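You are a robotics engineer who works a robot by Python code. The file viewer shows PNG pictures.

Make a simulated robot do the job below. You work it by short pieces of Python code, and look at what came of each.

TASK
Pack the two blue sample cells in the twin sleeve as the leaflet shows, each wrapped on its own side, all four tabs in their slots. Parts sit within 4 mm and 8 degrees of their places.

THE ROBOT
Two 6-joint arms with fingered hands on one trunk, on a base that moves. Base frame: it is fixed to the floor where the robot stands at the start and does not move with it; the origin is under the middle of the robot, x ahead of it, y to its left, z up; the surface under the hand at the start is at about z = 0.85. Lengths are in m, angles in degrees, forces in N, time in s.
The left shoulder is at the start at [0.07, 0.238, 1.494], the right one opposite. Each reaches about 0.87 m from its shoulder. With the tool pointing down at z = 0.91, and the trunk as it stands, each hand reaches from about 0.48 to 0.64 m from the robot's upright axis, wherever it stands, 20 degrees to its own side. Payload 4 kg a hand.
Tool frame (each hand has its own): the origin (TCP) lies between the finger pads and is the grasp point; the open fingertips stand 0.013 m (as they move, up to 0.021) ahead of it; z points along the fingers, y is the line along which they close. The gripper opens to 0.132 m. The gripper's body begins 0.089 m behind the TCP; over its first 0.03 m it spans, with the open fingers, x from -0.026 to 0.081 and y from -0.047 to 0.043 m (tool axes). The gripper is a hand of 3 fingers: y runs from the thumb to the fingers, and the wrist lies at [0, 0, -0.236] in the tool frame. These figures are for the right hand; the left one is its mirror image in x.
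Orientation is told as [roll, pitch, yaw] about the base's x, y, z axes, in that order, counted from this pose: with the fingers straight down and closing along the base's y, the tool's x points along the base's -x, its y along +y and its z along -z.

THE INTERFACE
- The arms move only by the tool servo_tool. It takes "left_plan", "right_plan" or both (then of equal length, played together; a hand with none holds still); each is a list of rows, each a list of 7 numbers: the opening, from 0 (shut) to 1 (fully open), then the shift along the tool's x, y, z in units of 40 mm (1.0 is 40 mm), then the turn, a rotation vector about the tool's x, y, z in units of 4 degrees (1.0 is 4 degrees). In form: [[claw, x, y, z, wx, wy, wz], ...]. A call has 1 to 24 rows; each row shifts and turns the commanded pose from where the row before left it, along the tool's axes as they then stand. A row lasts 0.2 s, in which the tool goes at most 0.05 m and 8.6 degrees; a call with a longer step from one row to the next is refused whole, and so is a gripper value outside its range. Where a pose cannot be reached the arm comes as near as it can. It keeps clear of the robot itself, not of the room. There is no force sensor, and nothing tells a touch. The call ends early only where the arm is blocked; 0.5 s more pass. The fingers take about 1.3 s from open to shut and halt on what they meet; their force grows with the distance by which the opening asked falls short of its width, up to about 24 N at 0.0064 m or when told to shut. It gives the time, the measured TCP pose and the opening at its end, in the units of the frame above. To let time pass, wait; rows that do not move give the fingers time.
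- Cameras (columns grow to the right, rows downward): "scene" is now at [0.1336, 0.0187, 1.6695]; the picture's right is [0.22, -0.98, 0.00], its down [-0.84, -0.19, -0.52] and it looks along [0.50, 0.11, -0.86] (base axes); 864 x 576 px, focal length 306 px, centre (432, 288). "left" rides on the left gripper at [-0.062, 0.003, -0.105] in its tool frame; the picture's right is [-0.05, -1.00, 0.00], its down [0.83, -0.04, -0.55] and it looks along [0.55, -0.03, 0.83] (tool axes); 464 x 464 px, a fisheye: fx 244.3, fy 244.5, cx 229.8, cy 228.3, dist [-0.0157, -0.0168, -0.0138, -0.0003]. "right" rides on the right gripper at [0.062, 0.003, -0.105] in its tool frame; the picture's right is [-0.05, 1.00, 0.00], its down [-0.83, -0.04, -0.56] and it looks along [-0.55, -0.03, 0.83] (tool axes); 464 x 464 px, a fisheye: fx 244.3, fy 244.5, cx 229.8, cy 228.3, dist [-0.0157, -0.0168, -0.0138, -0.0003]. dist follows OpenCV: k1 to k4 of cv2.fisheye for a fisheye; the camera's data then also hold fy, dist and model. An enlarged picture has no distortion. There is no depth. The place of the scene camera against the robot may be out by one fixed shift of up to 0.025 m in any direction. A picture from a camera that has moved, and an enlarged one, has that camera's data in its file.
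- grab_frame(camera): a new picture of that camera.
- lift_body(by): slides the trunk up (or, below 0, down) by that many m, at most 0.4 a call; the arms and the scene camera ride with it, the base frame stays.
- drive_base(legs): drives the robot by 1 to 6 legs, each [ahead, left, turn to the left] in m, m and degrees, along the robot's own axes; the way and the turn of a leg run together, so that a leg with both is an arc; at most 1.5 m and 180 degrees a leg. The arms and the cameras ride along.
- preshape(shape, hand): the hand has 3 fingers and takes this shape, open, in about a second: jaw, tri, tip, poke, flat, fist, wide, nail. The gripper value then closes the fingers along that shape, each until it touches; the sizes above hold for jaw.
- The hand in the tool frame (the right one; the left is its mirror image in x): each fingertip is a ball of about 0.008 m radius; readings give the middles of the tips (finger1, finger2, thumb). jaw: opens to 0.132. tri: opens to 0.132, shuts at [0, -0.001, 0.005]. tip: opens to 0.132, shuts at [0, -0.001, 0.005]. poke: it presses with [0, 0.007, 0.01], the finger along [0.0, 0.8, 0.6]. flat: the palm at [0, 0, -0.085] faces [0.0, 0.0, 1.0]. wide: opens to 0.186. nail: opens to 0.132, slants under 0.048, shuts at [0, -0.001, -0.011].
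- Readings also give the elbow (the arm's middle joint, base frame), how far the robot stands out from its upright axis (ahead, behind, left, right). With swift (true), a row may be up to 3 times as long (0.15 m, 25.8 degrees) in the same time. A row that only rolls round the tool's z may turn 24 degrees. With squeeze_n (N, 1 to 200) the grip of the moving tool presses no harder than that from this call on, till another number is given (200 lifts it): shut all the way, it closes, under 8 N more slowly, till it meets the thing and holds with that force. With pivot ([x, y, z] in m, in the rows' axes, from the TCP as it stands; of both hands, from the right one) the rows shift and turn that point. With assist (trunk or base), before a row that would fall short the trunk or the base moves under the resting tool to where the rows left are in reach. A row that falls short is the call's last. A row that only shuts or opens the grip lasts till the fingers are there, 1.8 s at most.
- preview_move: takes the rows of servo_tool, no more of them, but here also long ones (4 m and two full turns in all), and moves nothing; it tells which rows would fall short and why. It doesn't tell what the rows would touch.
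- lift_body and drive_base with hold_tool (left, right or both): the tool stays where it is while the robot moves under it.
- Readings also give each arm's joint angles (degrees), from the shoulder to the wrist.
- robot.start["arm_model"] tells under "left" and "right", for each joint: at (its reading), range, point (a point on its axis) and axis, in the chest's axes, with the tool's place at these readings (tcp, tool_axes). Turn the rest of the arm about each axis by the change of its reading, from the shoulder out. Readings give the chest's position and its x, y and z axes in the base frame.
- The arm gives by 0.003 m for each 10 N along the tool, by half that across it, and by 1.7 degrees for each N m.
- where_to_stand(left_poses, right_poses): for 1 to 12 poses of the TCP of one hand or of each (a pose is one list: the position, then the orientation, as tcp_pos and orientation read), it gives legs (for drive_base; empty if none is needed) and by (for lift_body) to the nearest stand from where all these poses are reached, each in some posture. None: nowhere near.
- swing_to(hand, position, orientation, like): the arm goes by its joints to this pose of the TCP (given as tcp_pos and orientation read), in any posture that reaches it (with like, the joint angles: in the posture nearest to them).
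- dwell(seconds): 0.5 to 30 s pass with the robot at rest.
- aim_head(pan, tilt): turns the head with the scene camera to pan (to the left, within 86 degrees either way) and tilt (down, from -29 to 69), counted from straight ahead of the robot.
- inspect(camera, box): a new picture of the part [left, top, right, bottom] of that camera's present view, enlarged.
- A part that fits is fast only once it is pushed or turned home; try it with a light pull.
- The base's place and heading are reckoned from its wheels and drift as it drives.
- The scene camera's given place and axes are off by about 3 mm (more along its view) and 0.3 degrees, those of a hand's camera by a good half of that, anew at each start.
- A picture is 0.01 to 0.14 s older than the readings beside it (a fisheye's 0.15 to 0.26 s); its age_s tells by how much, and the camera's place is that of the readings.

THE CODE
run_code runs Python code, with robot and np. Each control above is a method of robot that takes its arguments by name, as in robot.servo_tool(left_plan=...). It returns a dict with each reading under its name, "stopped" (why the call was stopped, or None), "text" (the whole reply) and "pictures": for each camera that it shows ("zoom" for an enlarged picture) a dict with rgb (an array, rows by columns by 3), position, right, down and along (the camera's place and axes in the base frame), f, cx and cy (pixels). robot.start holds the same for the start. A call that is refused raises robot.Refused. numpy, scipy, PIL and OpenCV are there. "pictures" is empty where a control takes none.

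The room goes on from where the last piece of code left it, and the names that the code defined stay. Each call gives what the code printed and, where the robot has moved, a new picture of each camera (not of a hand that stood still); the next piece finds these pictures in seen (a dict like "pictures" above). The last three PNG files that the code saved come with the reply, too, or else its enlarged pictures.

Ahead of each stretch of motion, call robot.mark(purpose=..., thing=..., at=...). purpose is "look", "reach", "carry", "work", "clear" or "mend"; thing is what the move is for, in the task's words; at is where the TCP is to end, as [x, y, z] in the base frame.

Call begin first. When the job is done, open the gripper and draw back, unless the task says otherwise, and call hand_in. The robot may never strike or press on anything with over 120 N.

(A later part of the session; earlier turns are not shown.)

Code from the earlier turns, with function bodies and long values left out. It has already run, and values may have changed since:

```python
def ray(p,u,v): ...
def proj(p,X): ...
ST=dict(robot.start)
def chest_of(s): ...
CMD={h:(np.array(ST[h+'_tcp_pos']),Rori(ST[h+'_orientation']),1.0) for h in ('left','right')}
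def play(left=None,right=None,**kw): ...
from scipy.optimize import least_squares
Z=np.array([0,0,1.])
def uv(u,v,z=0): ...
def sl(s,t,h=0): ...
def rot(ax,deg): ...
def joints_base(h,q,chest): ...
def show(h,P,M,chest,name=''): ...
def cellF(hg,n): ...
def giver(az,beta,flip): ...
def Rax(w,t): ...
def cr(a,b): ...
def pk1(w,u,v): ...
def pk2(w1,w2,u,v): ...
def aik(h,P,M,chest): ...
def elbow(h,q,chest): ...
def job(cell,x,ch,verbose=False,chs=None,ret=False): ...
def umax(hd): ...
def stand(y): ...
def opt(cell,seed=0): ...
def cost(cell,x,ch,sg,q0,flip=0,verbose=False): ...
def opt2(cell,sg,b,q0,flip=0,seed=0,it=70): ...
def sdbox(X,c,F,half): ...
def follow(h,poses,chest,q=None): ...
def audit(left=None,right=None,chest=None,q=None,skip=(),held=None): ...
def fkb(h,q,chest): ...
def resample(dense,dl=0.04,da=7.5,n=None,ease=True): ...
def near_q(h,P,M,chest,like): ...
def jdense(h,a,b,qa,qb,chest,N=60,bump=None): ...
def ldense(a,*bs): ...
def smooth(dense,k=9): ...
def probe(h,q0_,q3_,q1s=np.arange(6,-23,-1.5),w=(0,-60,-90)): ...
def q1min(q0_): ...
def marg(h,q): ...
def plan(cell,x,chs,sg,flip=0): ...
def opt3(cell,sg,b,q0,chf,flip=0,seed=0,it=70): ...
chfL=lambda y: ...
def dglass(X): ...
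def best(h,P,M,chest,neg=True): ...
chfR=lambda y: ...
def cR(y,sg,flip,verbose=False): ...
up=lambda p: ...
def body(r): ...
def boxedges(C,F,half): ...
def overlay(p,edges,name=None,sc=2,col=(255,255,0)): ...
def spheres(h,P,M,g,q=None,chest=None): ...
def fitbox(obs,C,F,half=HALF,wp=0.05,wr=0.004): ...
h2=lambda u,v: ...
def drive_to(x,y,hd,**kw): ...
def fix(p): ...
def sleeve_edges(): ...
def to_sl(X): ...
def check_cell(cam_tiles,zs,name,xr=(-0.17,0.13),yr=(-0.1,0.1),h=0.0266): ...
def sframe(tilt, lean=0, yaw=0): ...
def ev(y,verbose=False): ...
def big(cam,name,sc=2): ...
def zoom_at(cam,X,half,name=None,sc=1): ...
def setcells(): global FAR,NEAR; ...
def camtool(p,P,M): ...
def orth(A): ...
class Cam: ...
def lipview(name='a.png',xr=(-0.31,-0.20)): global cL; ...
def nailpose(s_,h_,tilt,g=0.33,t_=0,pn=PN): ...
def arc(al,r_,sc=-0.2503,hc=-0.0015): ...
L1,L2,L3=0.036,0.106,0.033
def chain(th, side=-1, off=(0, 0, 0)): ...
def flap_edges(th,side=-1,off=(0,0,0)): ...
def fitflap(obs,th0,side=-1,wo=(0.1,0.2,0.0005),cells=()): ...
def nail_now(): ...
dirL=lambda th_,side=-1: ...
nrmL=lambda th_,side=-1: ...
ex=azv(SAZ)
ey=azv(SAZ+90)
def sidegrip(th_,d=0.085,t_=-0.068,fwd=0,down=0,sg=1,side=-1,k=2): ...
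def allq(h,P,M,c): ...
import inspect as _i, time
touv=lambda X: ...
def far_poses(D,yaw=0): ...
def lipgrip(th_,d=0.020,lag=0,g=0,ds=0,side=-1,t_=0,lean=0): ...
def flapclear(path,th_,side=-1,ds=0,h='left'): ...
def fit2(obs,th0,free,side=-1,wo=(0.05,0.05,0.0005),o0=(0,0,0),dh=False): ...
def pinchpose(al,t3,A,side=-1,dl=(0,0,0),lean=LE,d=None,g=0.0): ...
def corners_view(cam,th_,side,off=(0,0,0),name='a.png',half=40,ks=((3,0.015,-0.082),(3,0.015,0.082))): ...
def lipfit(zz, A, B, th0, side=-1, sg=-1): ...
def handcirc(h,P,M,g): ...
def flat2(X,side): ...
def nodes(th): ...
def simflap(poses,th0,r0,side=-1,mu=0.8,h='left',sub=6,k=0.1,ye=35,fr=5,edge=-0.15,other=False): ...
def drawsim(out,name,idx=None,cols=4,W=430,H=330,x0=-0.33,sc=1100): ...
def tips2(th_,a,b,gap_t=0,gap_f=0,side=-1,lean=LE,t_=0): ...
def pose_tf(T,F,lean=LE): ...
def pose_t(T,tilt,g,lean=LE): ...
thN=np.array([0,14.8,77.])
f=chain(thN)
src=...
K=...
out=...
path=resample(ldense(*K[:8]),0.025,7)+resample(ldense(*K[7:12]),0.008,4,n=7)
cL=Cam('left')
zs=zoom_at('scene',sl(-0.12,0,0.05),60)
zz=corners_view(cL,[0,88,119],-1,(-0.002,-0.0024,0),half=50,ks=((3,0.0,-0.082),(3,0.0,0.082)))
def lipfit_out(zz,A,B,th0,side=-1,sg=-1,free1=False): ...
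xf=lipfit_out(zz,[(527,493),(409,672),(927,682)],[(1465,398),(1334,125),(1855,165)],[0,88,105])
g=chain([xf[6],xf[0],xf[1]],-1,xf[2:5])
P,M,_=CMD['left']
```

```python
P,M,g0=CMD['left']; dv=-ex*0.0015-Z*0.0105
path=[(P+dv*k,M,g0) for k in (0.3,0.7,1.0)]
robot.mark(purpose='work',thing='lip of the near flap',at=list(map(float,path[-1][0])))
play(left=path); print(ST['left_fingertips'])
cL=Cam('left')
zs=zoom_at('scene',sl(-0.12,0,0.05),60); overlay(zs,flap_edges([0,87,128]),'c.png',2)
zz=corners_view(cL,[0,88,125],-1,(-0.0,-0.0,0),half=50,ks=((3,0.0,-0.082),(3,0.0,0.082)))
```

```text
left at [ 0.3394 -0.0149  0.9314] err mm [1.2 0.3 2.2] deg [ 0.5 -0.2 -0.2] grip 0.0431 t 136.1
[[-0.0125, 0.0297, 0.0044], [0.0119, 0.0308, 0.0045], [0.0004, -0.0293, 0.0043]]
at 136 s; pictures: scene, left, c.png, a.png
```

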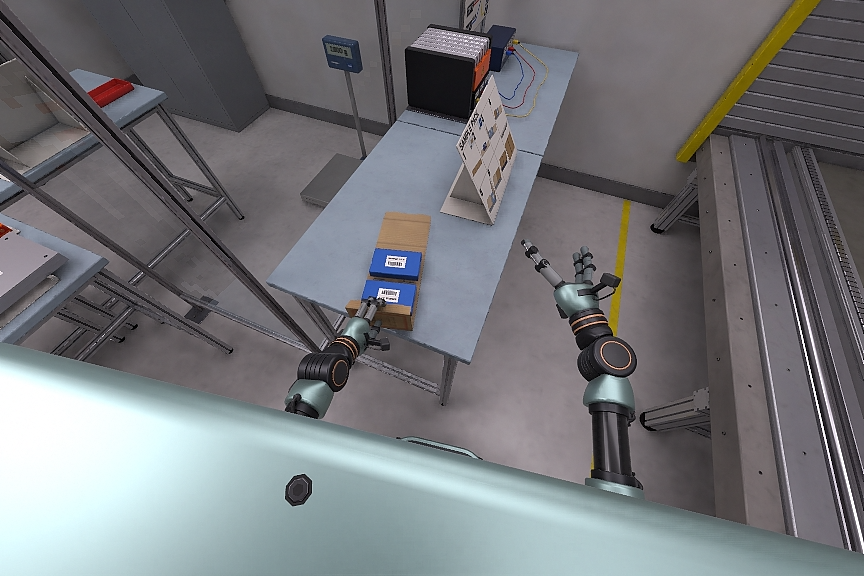

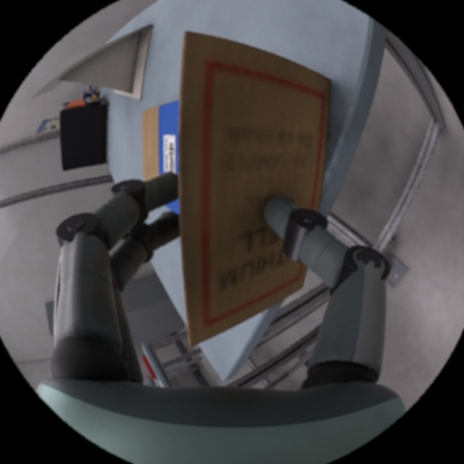

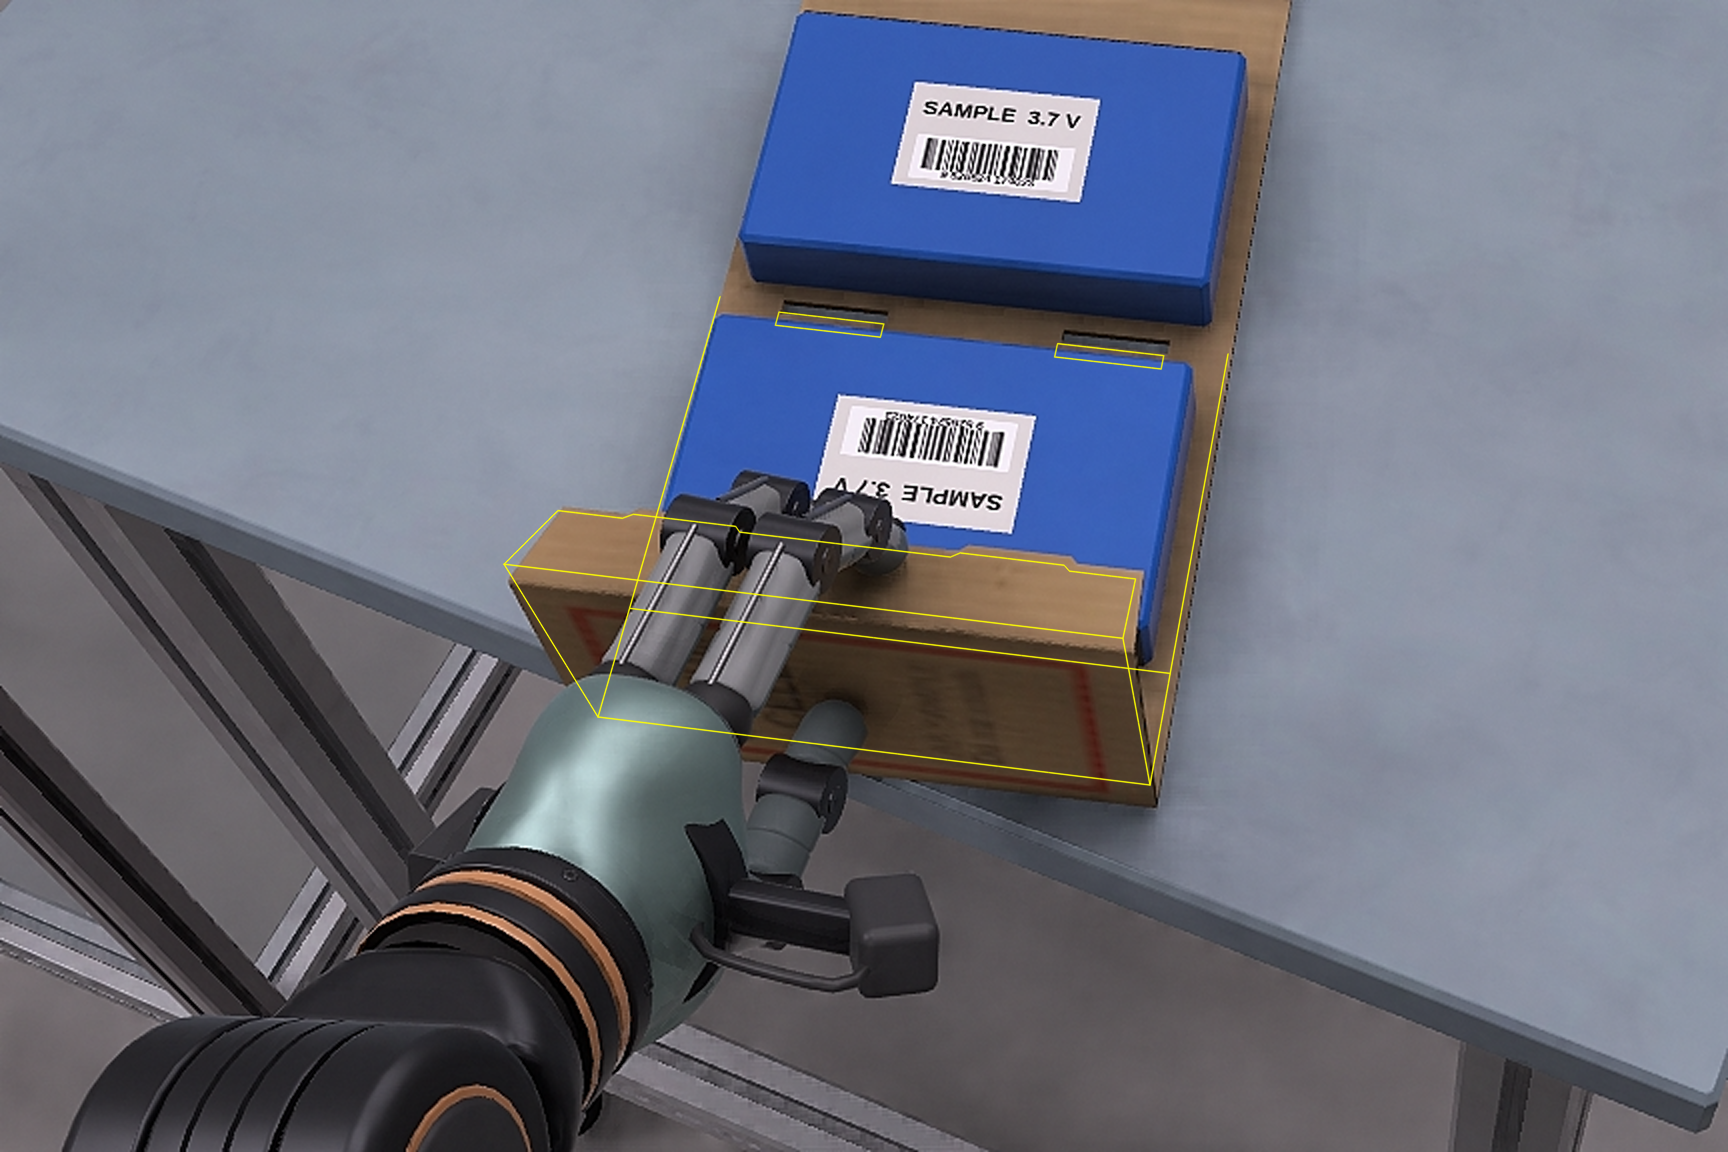

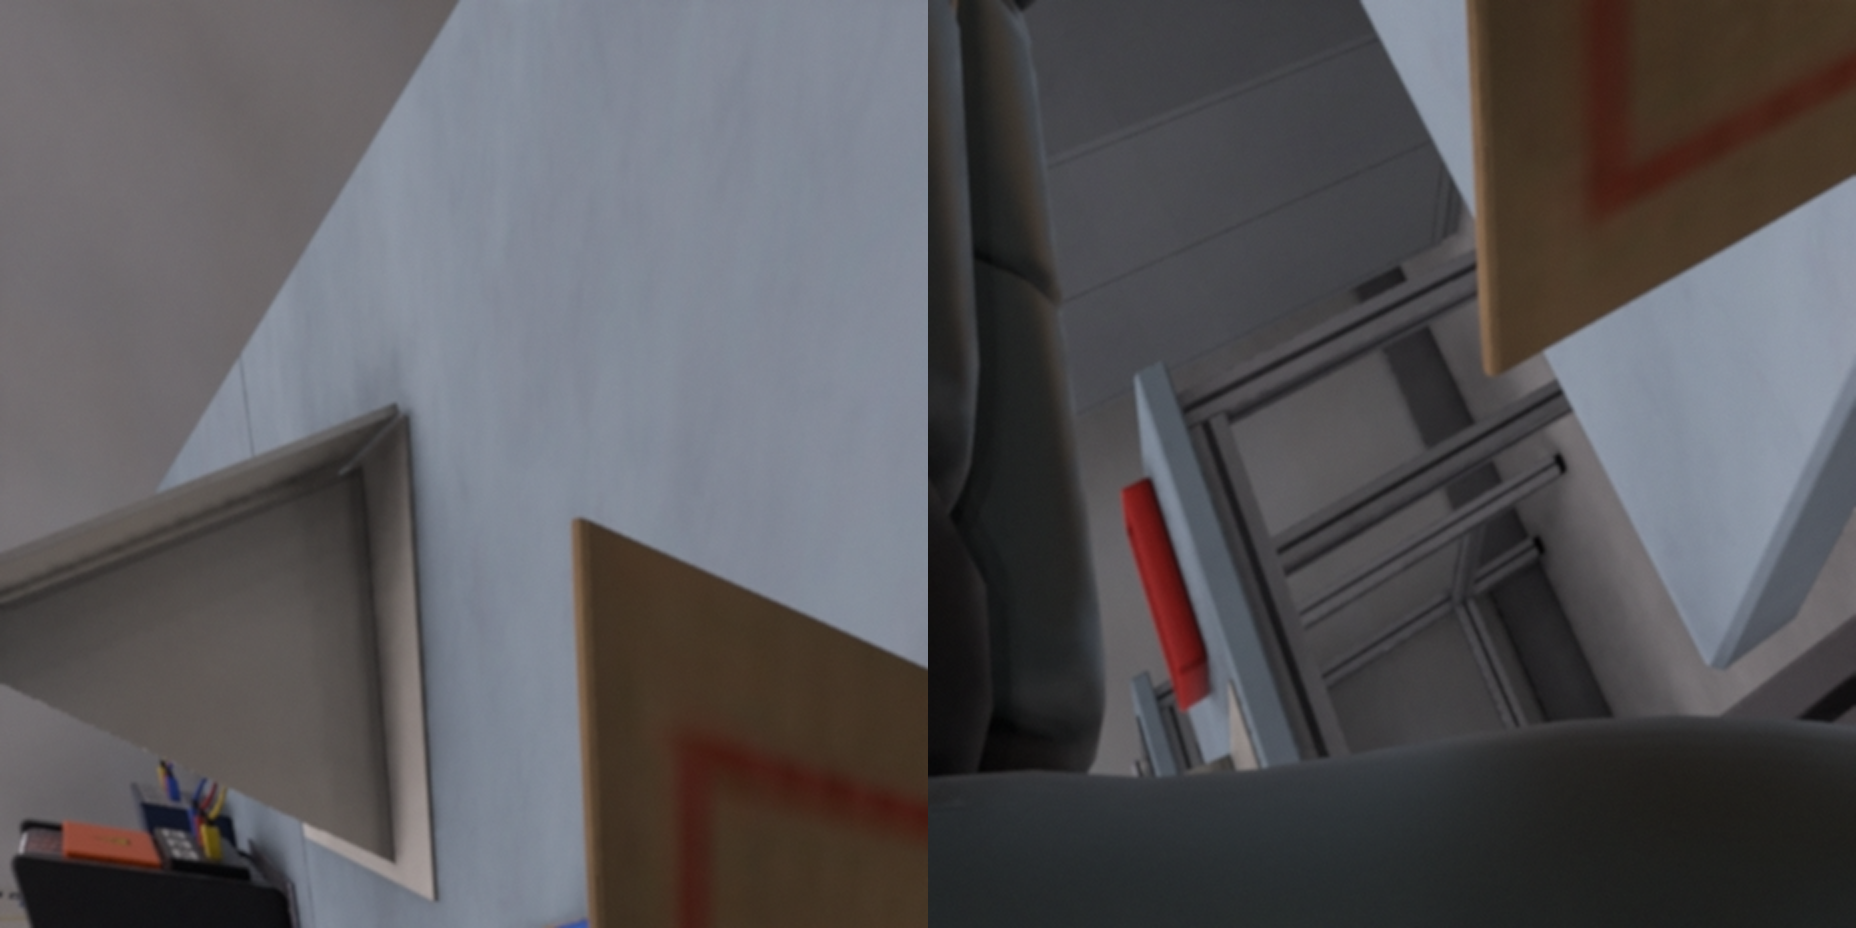

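```python
def lipw(zs,th_,side=-1):
    g=chain(th_,side); out=[]
    for t_ in (-1,1):
        a=g(2,L2+0.001,t_*0.082,-0.003); b=g(3,L3,t_*0.0795,-0.003); out.append((proj(zs,b)[0]-proj(zs,a)[0])*2)
    return np.array(out).round(1).tolist()
for t3 in (100,104,110,115,120,125,130,135): print(t3,lipw(zs,[0,86.5,t3]),lipw(zs,[0,87.3,t3]))
z2=zoom_at('scene',chain([0,87,125])(3,0.0,-0.07),20,'a.png',2); overlay(z2,flap_edges([0,87,125]),'b.png',2);
```

```text
100 [[14.5, -121.1], [48.5, -115.3]] [[14.6, -119.8], [48.8, -114.0]]
104 [[15.0, -116.4], [50.3, -110.6]] [[15.0, -115.1], [50.6, -109.2]]
110 [[15.5, -108.6], [52.8, -102.6]] [[15.5, -107.1], [53.0, -101.1]]
115 [[15.7, -101.3], [54.5, -95.2]] [[15.6, -99.7], [54.7, -93.6]]
120 [[15.7, -93.4], [55.9, -87.2]] [[15.7, -91.7], [56.0, -85.5]]
125 [[15.6, -84.9], [57.0, -78.7]] [[15.5, -83.1], [57.1, -76.9]]
130 [[15.3, -75.9], [57.8, -69.7]] [[15.2, -74.0], [57.8, -67.8]]
135 [[14.8, -66.4], [58.2, -60.3]] [[14.7, -64.5], [58.2, -58.3]]
at 136 s; pictures: a.png, b.png
```

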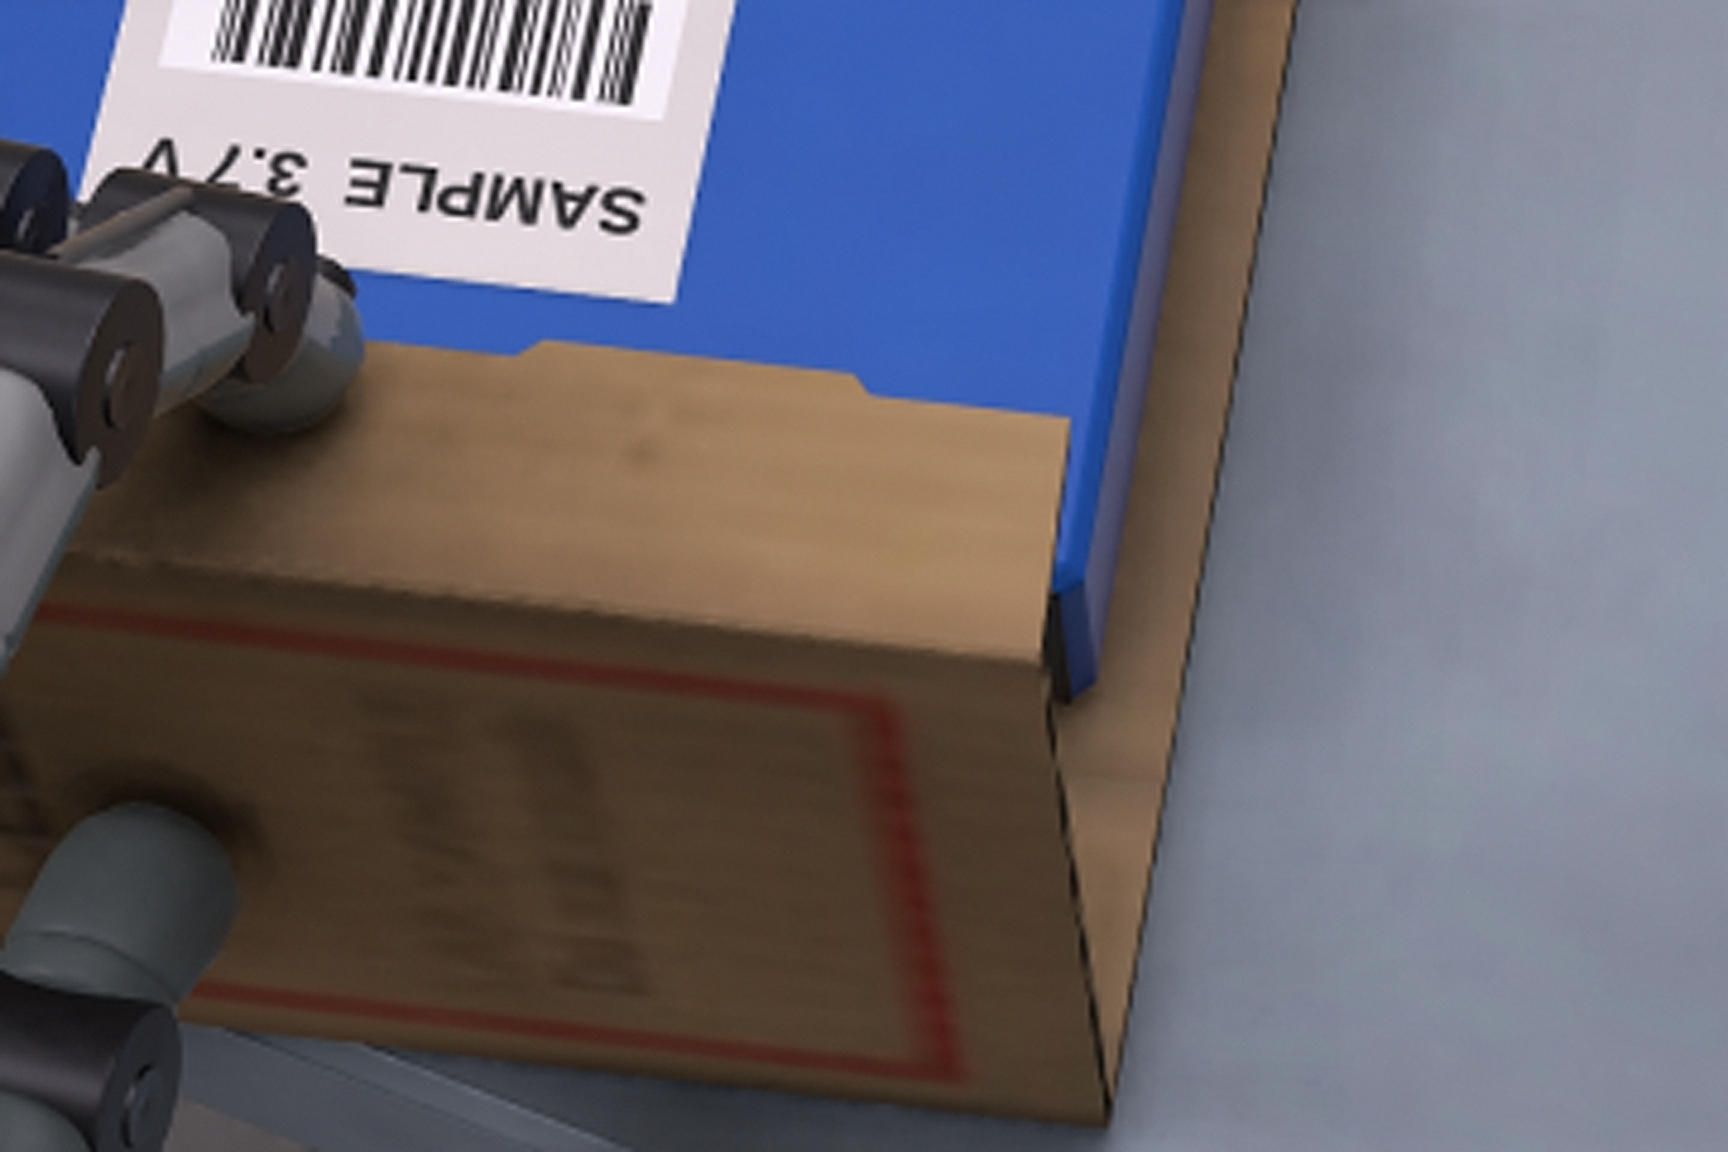

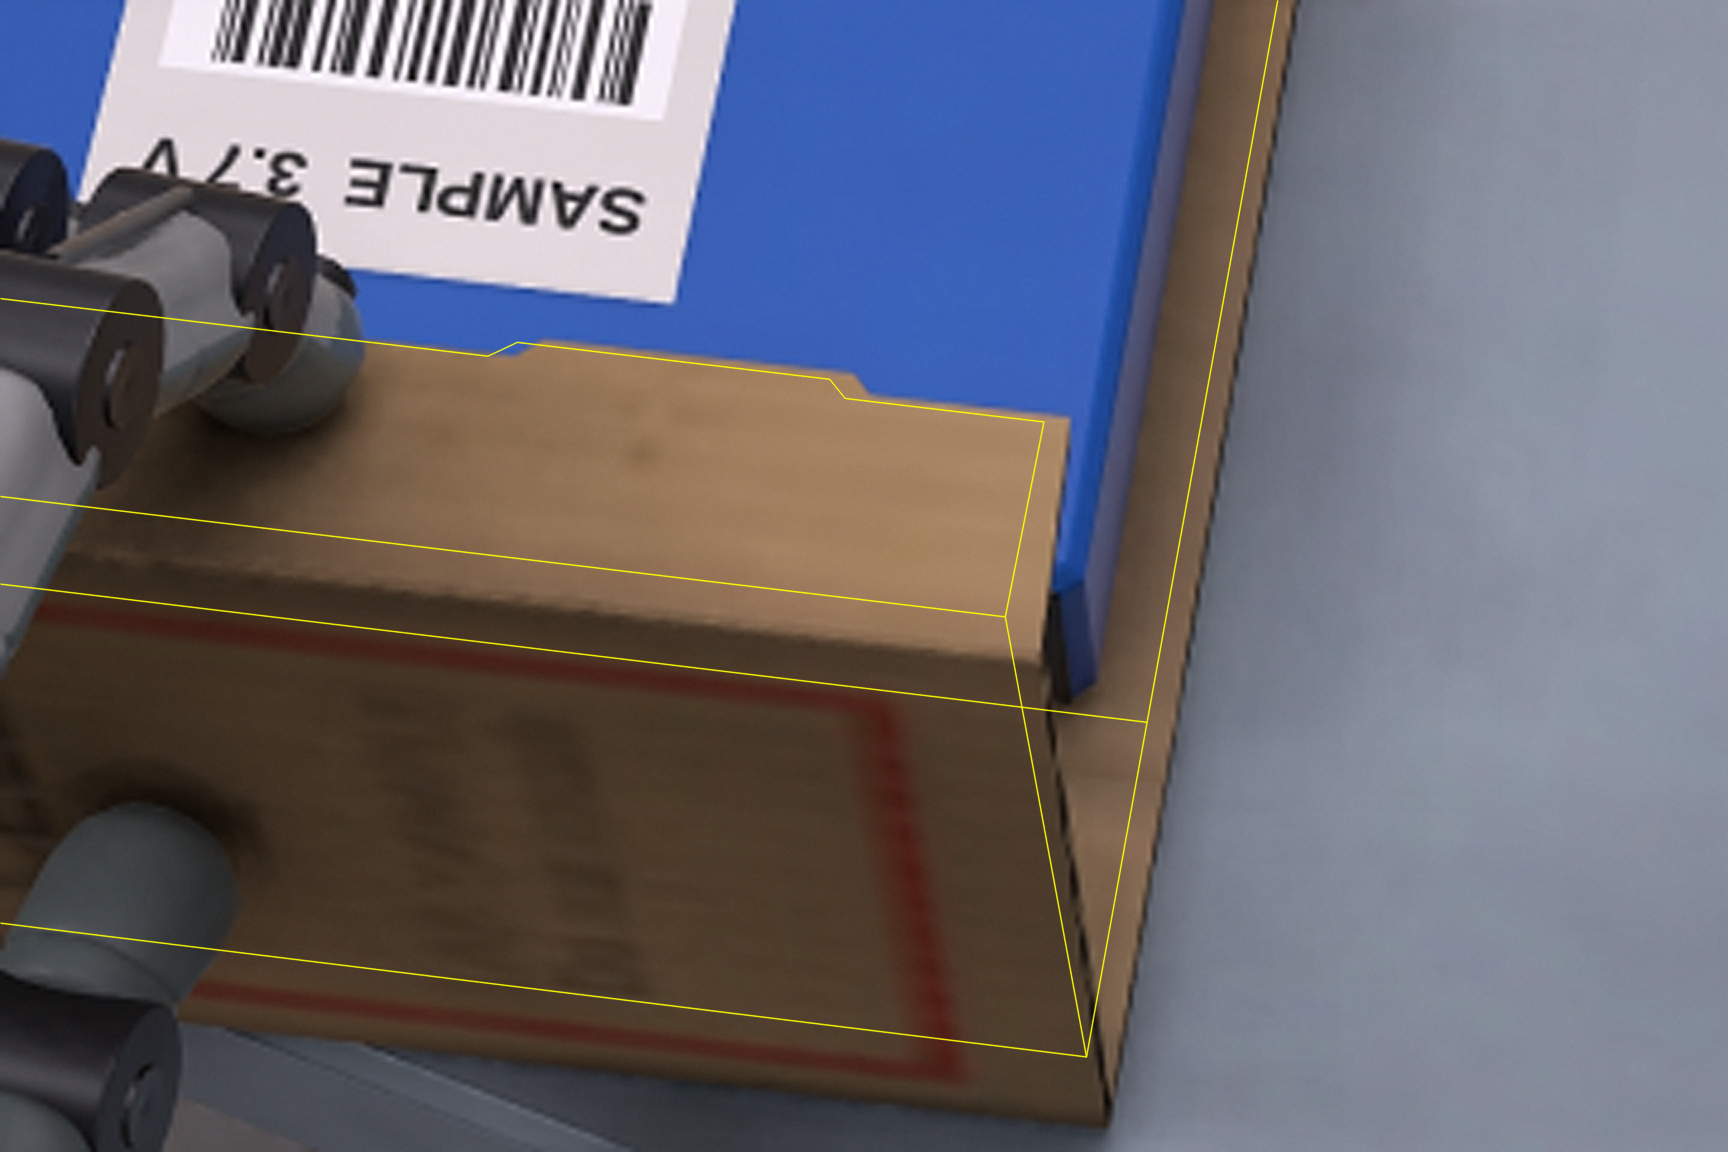

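```python
def lidpose(th_,a=0.025,dt=4,g=0.5,yaw=90,gap=0.0,side=-1,t_=0,lean=0,tilt=None,lead='min'):
    # hand on the lid's outer face; closing axis yawed; lowest tip touches
    f=chain(th_,side); al=th_[0]+th_[1]; tl=((180-al)+dt)*(-side) if tilt is None else tilt
    M=sframe(tl,0,yaw); M=rot(np.cross(M[:,2],ey)/np.linalg.norm(np.cross(M[:,2],ey)),lean)@M
    w=g*0.066+0.008; tips=np.array([[0.012,w,0.005],[-0.012,w,0.005],[0,-w,0.004]])@M.T
    n_=f(2,0,0,1)-f(2,0,0); P=f(2,L2-a,t_,-0.0105-gap); P=P-n_*(tips@n_).max()
    return (P,M,g)
print(np.round(sframe(55,0,0).T@sframe(55,0,0)), sframe(0,0,90)[:,0]@ex, sframe(0,0,90)[:,1]@ey)
P,M,g0=CMD['left']; k1=(P-ex*0.001-Z*0.0032,M,g0)
K=[k1,pose_t(chain([18,74,90])(2,L2-0.052,0,-0.011),58,0.5),pose_t(chain([32,76,90])(2,L2-0.05,0,-0.011),66,0.52,lean=-7)]
K+=[lidpose([42,78,90],a=0.016,dt=8,yaw=25,g=0.52),lidpose([52,79,90],a=0.022,dt=8,yaw=60,g=0.52),lidpose([62,80,90],dt=4,yaw=90,g=0.52),lidpose([71,82,90],g=0.52),lidpose([78,84,90],g=0.52),lidpose([85,87,90],g=0.52),lidpose([88,88,90],g=0.52),lidpose([90,90,90],g=0.52)]
for mu in (0.3,1.2):
    out=simflap(K,[0,87,129],[0,52,94],mu=mu); print(mu,[tuple(o[0].round().astype(int).tolist()) for o in out])
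drawsim(out,'a.png')
path=resample(ldense(*K[:8]),0.025,8); audit(left=path,skip=('cellF',)); audit(left=K[7:],skip=('cellF',))
print([q.round() for q in follow('left',path,chest_of(ST))][::2])
```

```text
[[ 1.  0. -0.]
 [ 0.  1. -0.]
 [-0. -0.  1.]] -0.9999999999999999 1.0
0.3 [(0, 83, 138), (19, 73, 107), (32, 77, 106), (40, 82, 105), (50, 83, 105), (57, 86, 104), (67, 86, 104), (76, 87, 104), (85, 87, 102), (89, 87, 102), (92, 88, 102)]
1.2 [(-1, 86, 138), (21, 71, 107), (36, 72, 106), (44, 77, 105), (55, 77, 105), (58, 84, 104), (70, 83, 104), (80, 83, 104), (89, 83, 103), (94, 83, 103), (97, 83, 103)]
left 18 rows; unreachable 0 margin 7.8 maxstep 28.0 end q [  6.  -2.   0.  87.  -4. -71.  95.]
  clear {'table': 0.05, 'glass': 0.326, 'leaf': 0.327, 'leafback': 0.379, 'leafbase': 0.358, 'cellN': 0.032}
  arm-arm 0.254 at row 17
left 4 rows; unreachable 0 margin 20.5 maxstep 12.0 end q [ 23.  -1.   0.  62.  -1. -82.  96.]
  clear {'table': 0.043, 'glass': 0.318, 'leaf': 0.287, 'leafback': 0.328, 'leafbase': 0.321, 'cellN': 0.012}
  arm-arm 0.247 at row 2
[array([-28.,   2.,   0., 103.,  18., -19., -13.]), array([-27.,  -1.,   0., 101.,  15.,  -9., -13.]), array([-26.,  -4.,   0.,  99., -18.,  -6.,  32.]), array([-24.,  -6.,   0.,  98., -33.,  -9.,  60.]), array([-22.,  -7.,   0., 100., -21., -17.,  62.]), array([-20.,  -6.,   0., 101., -14., -25.,  71.]), array([-16.,  -6.,   0., 101., -12., -37.,  84.]), array([-11.,  -5.,   0., 100.,  -8., -48.,  96.]), array([  2.,  -3.,   0.,  91.,  -5., -67.,  95.])]
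at 136 s; pictures: a.png
```

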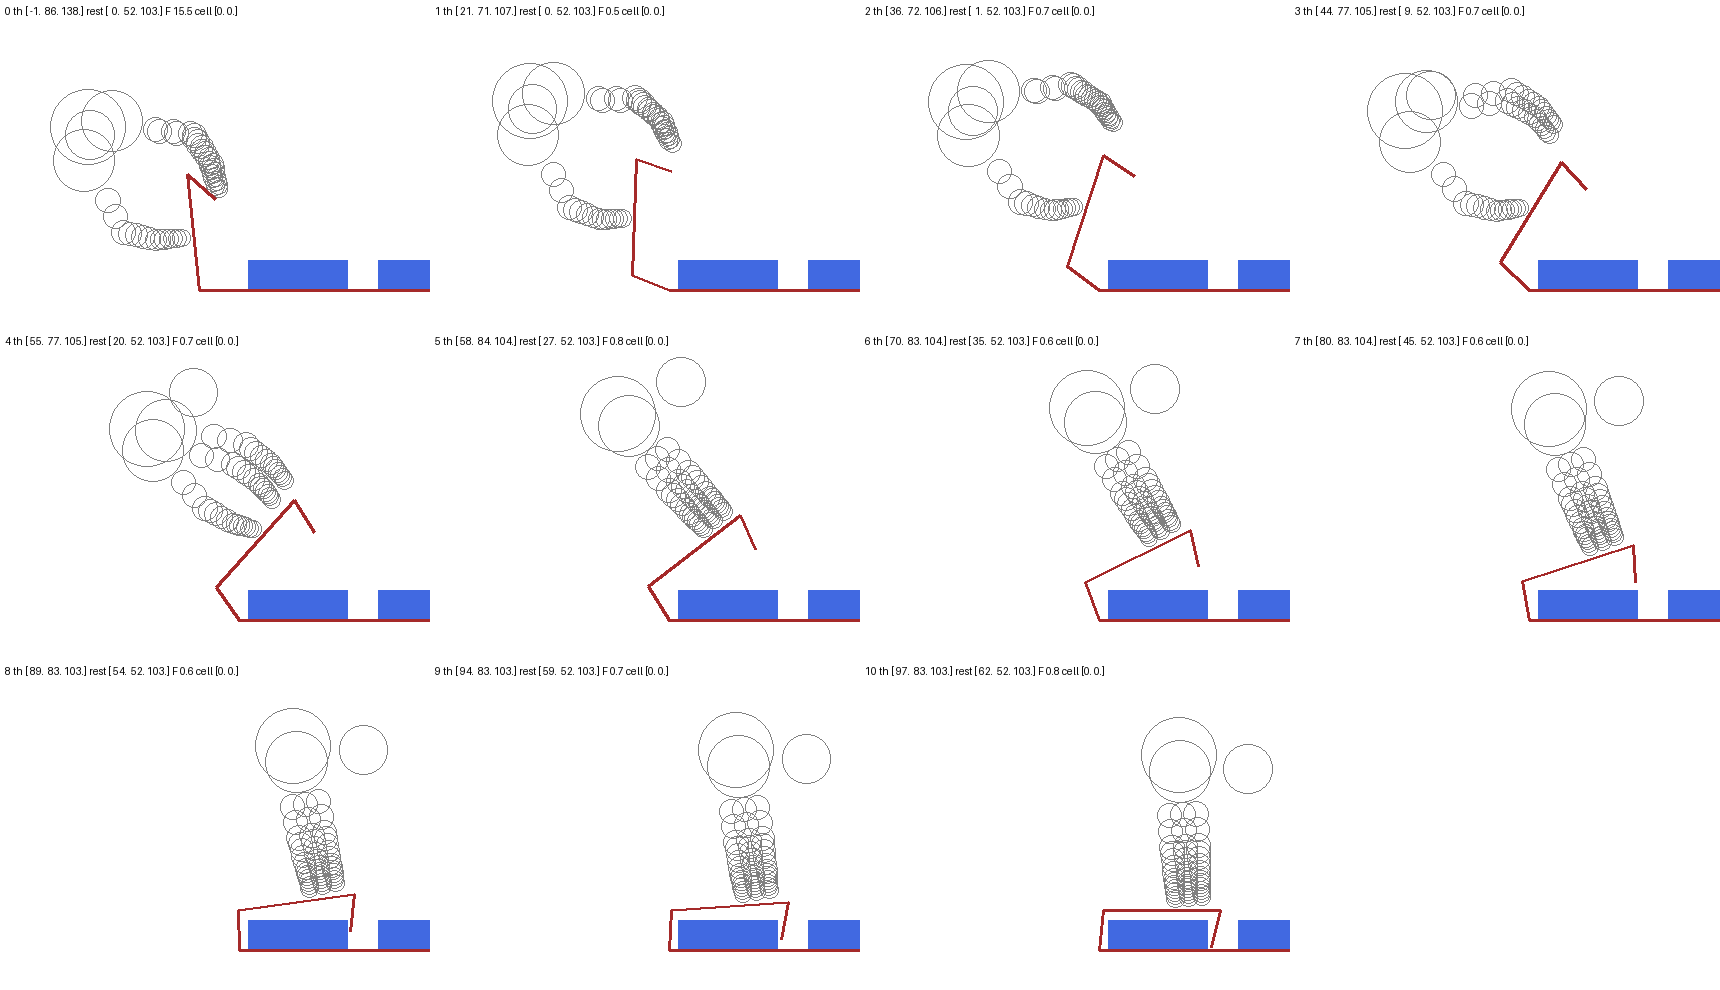

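```python
k2=pose_t(chain([20,72,90])(2,L2-0.05,0,-0.011),54,0.48)
path=[k1,k1]+resample(ldense(k1,(k1[0]+Z*0.012+ex*0.001,k1[1],0.38),k2),0.01,6,n=4)
robot.mark(purpose='work',thing='lip of the near flap',at=list(map(float,path[-1][0])))
play(left=path); print(ST['left_fingertips'])
cL=Cam('left'); overlay(cL.p,flap_edges([20,72,90]),'b.png',2)
zz=corners_view(cL,[20,72,90],-1,(-0.0,-0.0,0),half=50,ks=((3,0.0,-0.082),(3,0.0,0.082)))
```

```text
left at [ 0.3509 -0.0057  0.9553] err mm [-0.2 -0.7 -0.8] deg [ 0.3 -0.  -0.3] grip 0.0659 t 137.8
[[-0.0124, 0.0402, 0.0051], [0.0125, 0.0396, 0.0049], [-0.0002, -0.0435, 0.0038]]
at 138 s; pictures: scene, left, b.png, a.png
```

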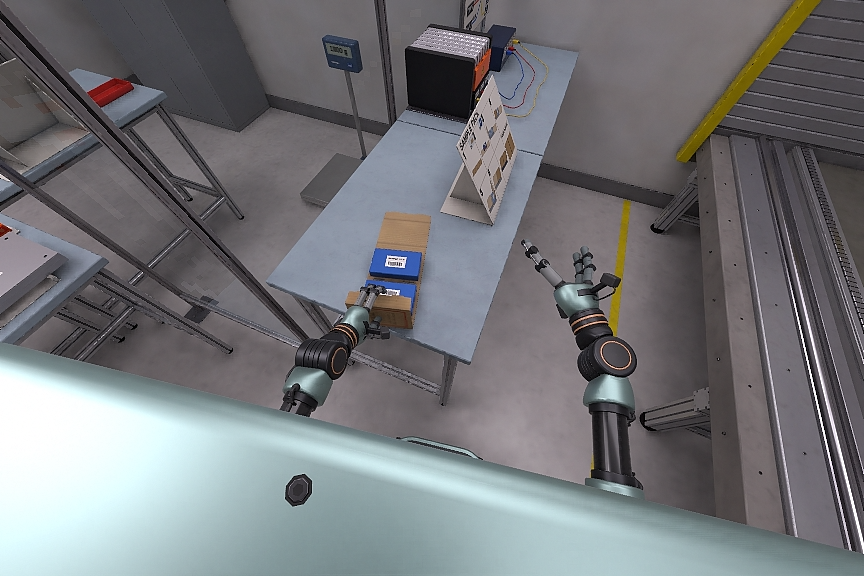

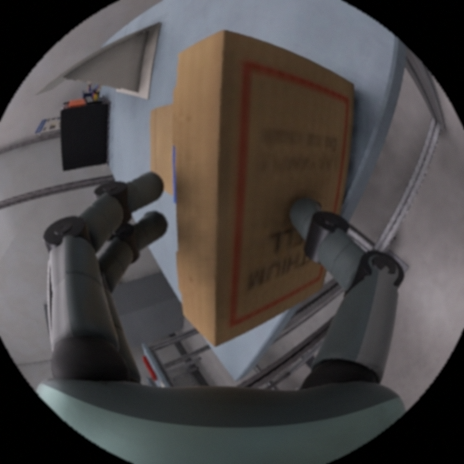

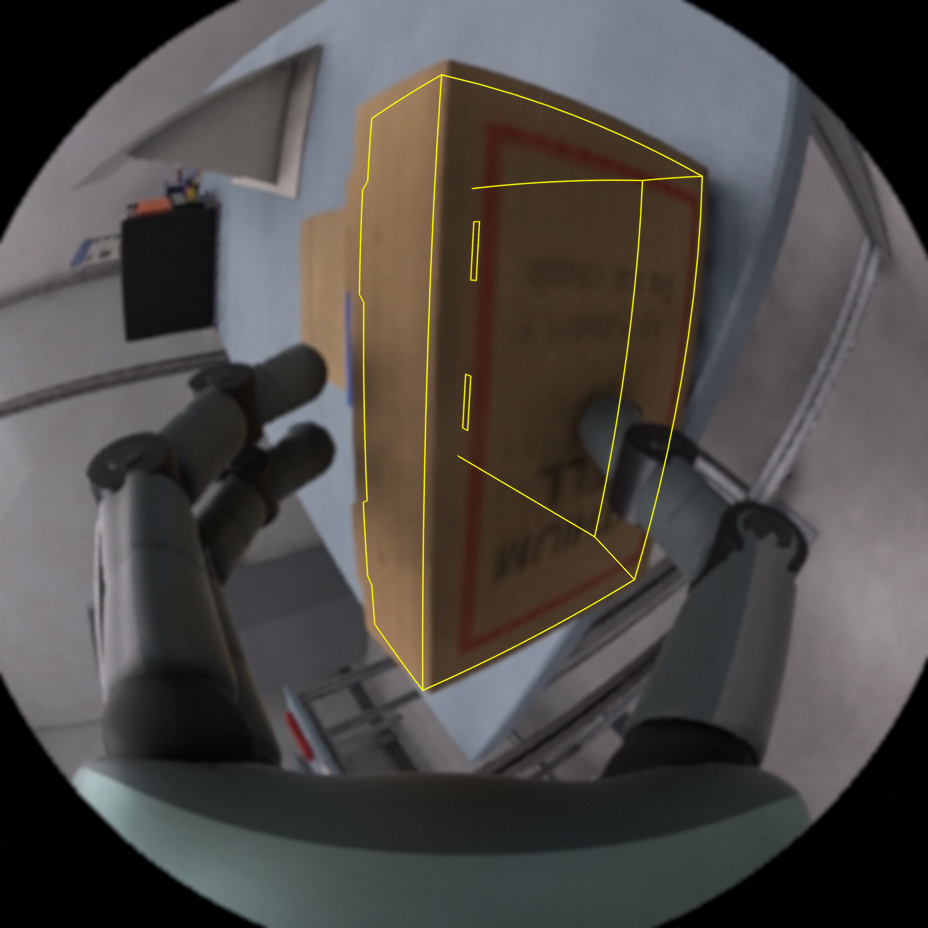

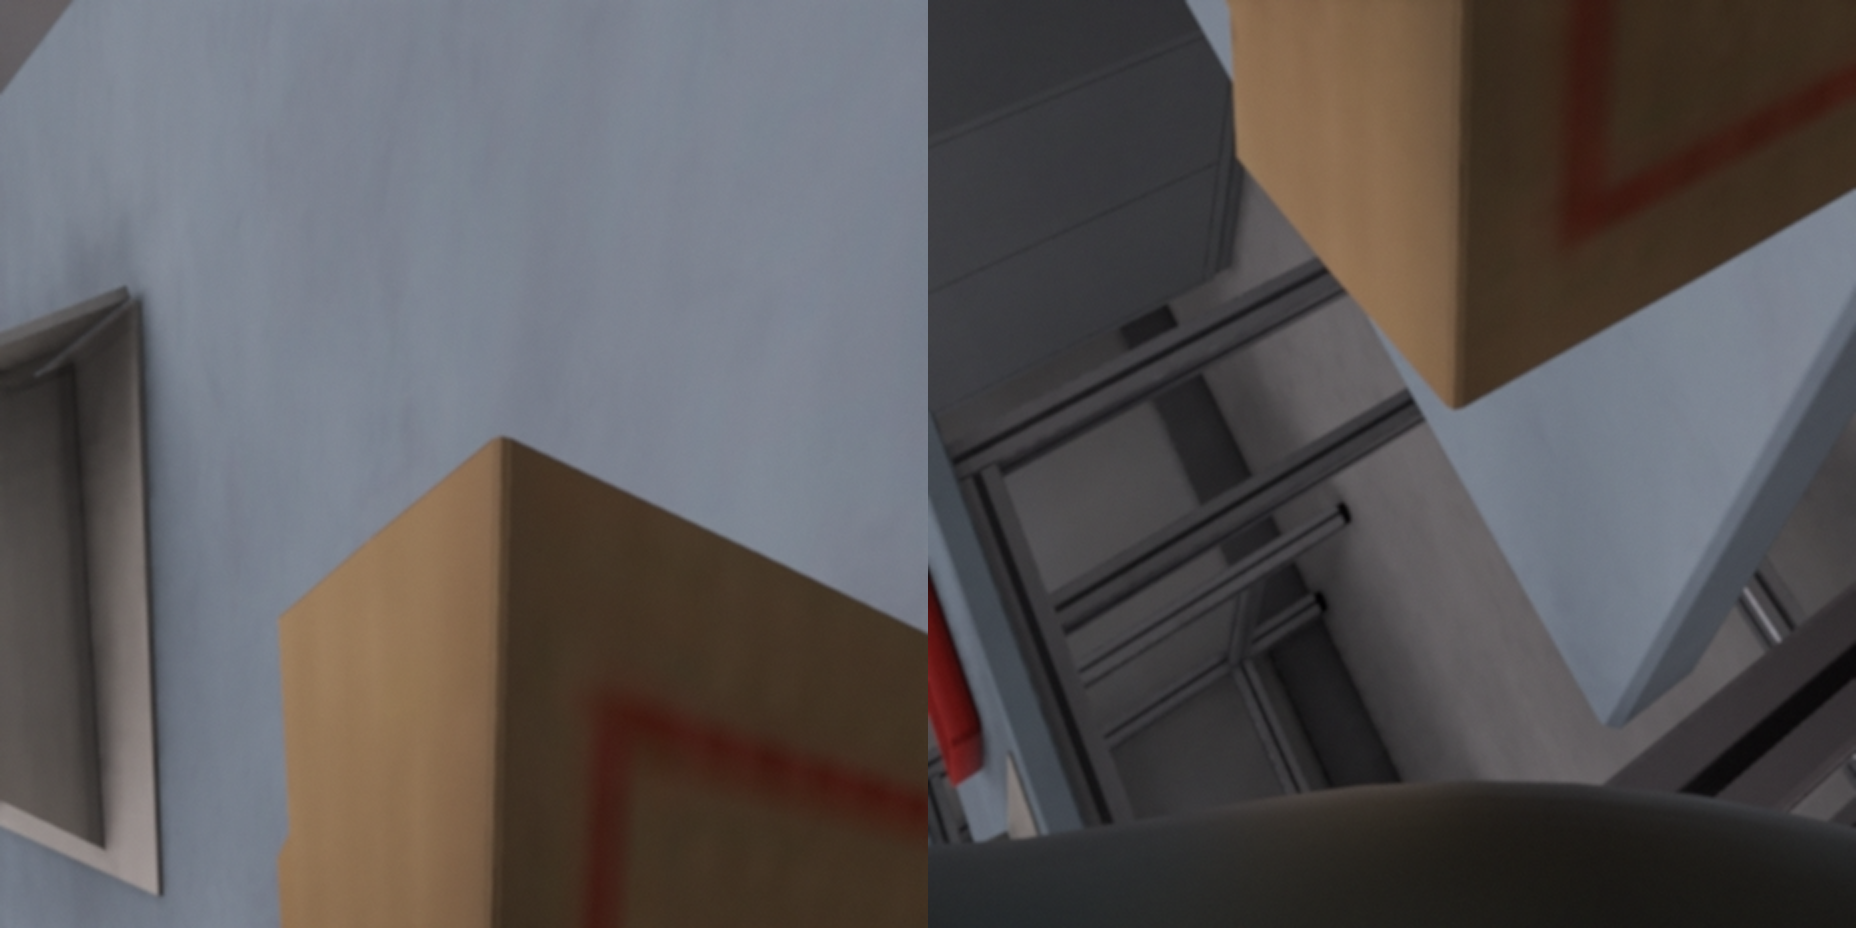

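```python
xf=lipfit_out(zz,[(503,436),(279,618),(927,632)],[(1456,409),(1237,157),(1855,188)],[20,72,88],free1=True)
# angle from line directions alone (independent of the hinge's depth in the board)
def dirfit(zz,A,B,iA,iB,taper,side=-1):
    pa=[h2(*a) for a in A]; pb=[h2(b[0]-928,b[1]) for b in B]; out=[]
    for z_,pp,sg in ((zz[0],pa,-1),(zz[1],pb,1)):
        n_=np.cross(ray(z_,*pp[iA]),ray(z_,*pp[iB])); n_/=np.linalg.norm(n_)
        an=np.arange(0,360,0.1); d=np.outer(np.cos(np.radians(an)),ex*side)+np.outer(np.sin(np.radians(an)),Z)-ey*sg*taper
        e=d@n_; out.append(an[np.nonzero(e[:-1]*e[1:]<0)[0]].round(1).tolist())
    return out
A_=[(503,436),(279,618),(927,632)];B_=[(1456,409),(1237,157),(1855,188)]
print('lip',dirfit(zz,A_,B_,0,1,0.0025/0.033),'lid',dirfit(zz,A_,B_,0,2,0))
```

```text
th [16.7 74.4 84.9] off [ 0.3 -0.8 -0. ] 0.9 res 0.36
lip [[6.3, 175.6], [173.7, 358.0]] lid [[92.7, 272.7], [92.0, 272.0]]
at 138 s; pictures: none, as the robot has not moved
```

```python
K=[CMD['left'],pose_t(chain([32,76,84])(2,L2-0.05,0,-0.011),54,0.54),pose_t(chain([44,79,84])(2,L2-0.052,0,-0.011),54,0.56,lean=-8)]
K+=[lidpose([52,80,84],a=0.018,tilt=53,yaw=25,g=0.54,lean=0),lidpose([59,82,84],a=0.023,tilt=46,yaw=60,g=0.52),lidpose([66,84,84],dt=4,yaw=90,g=0.52),lidpose([73,87,84],g=0.52),lidpose([77,90,84],g=0.52),lidpose([81,93,84],g=0.52),lidpose([83,95,84],g=0.52),lidpose([84,96,84],g=0.52)]
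for mu in (0.3,1.2):
    out=simflap(K,[17,74,84],[0,52,82],mu=mu); print(mu,[tuple(o[0].round().astype(int).tolist()) for o in out])
drawsim(out,'a.png')
path=resample(ldense(*K[:7]),0.02,8); audit(left=path,skip=('cellF',)); audit(left=K[6:],skip=('cellF',))
print([q.round() for q in follow('left',path,chest_of(ST))][::2])
```

```text
0.3 [(19, 74, 84), (32, 77, 84), (43, 81, 83), (46, 88, 83), (55, 88, 83), (61, 89, 83), (70, 90, 83), (76, 91, 83), (82, 92, 82), (85, 93, 82), (86, 94, 82)]
1.2 [(17, 76, 84), (33, 76, 84), (46, 78, 83), (49, 85, 83), (62, 80, 83), (64, 87, 83), (74, 87, 83), (80, 87, 83), (86, 88, 82), (89, 89, 82), (91, 90, 82)]
left 17 rows; unreachable 0 margin 9.3 maxstep 10.0 end q [  4.  -3.   0.  90.  -5. -69.  95.]
  clear {'table': 0.064, 'glass': 0.327, 'leaf': 0.335, 'leafback': 0.387, 'leafbase': 0.362, 'cellN': 0.034}
  arm-arm 0.257 at row 16
left 5 rows; unreachable 0 margin 19.0 maxstep 9.0 end q [ 22.  -1.   0.  64.  -1. -82.  96.]
  clear {'table': 0.042, 'glass': 0.319, 'leaf': 0.29, 'leafback': 0.332, 'leafbase': 0.324, 'cellN': 0.012}
  arm-arm 0.247 at row 3
[array([-25.,   2.,   0., 107.,  14., -28.,  -7.]), array([-20.,   0.,   0., 105.,   7., -30.,  -1.]), array([-19.,  -4.,   0., 103.,  -5., -30.,  20.]), array([-18.,  -6.,   0., 102., -12., -33.,  38.]), array([-16.,  -6.,   0., 102., -11., -37.,  53.]), array([-13.,  -5.,   0., 101., -10., -42.,  67.]), array([-10.,  -5.,   0.,  99., -10., -50.,  81.]), array([ -5.,  -4.,   0.,  97.,  -7., -58.,  94.]), array([  4.,  -3.,   0.,  90.,  -5., -69.,  95.])]
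at 138 s; pictures: a.png
```

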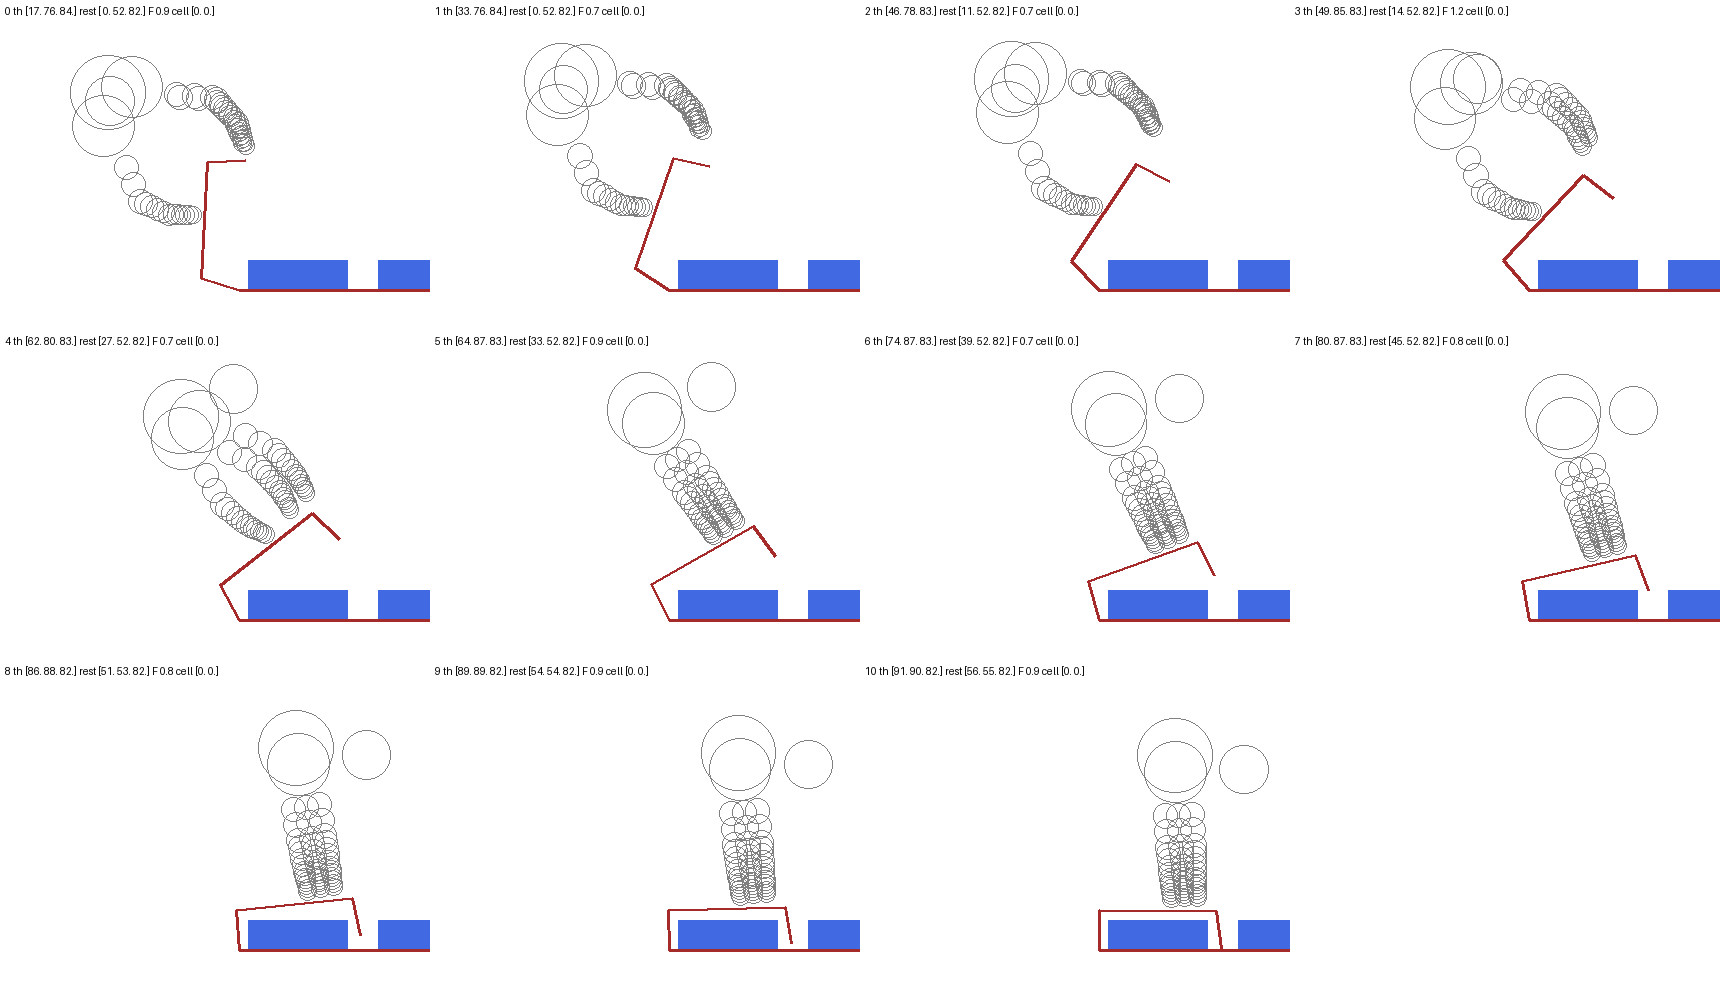

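```python
K[6]=lidpose([72,88,84],g=0.52,dt=1); K[7]=lidpose([77,92,84],g=0.52,dt=-1)
path=resample(ldense(*K[:8]),0.018,8); audit(left=path,skip=('cellF',))
robot.mark(purpose='work',thing='near flap of the twin sleeve',at=list(map(float,path[-1][0])))
play(left=path); print(ST['left_fingertips'])
cL=Cam('left'); overlay(cL.p,flap_edges([79,90,84])+flap_edges([0,0,0],1),'b.png',2)
zs=zoom_at('scene',sl(-0.04,0,0.03),60); overlay(zs,flap_edges([79,90,84]),'c.png',2)
zz=corners_view(cL,[79,90,84],-1,half=40,ks=((3,0.025,-0.065),(3,0.025,0.065)))
```

```text
left 19 rows; unreachable 0 margin 9.3 maxstep 10.0 end q [ 15.  -2.   0.  76.  -2. -81.  96.]
  clear {'table': 0.055, 'glass': 0.322, 'leaf': 0.304, 'leafback': 0.351, 'leafbase': 0.35, 'cellN': 0.025}
  arm-arm 0.247 at row 18
left at [0.4205 0.0501 0.9217] err mm [-2.5 -0.9  2.7] deg [0.5 0.4 0.5] grip 0.0676 t 142.1
[[-0.0117, 0.0428, 0.0042], [0.0117, 0.0425, 0.0048], [0.0, -0.0423, 0.004]]
at 142 s; pictures: scene, left, b.png, c.png, a.png
```

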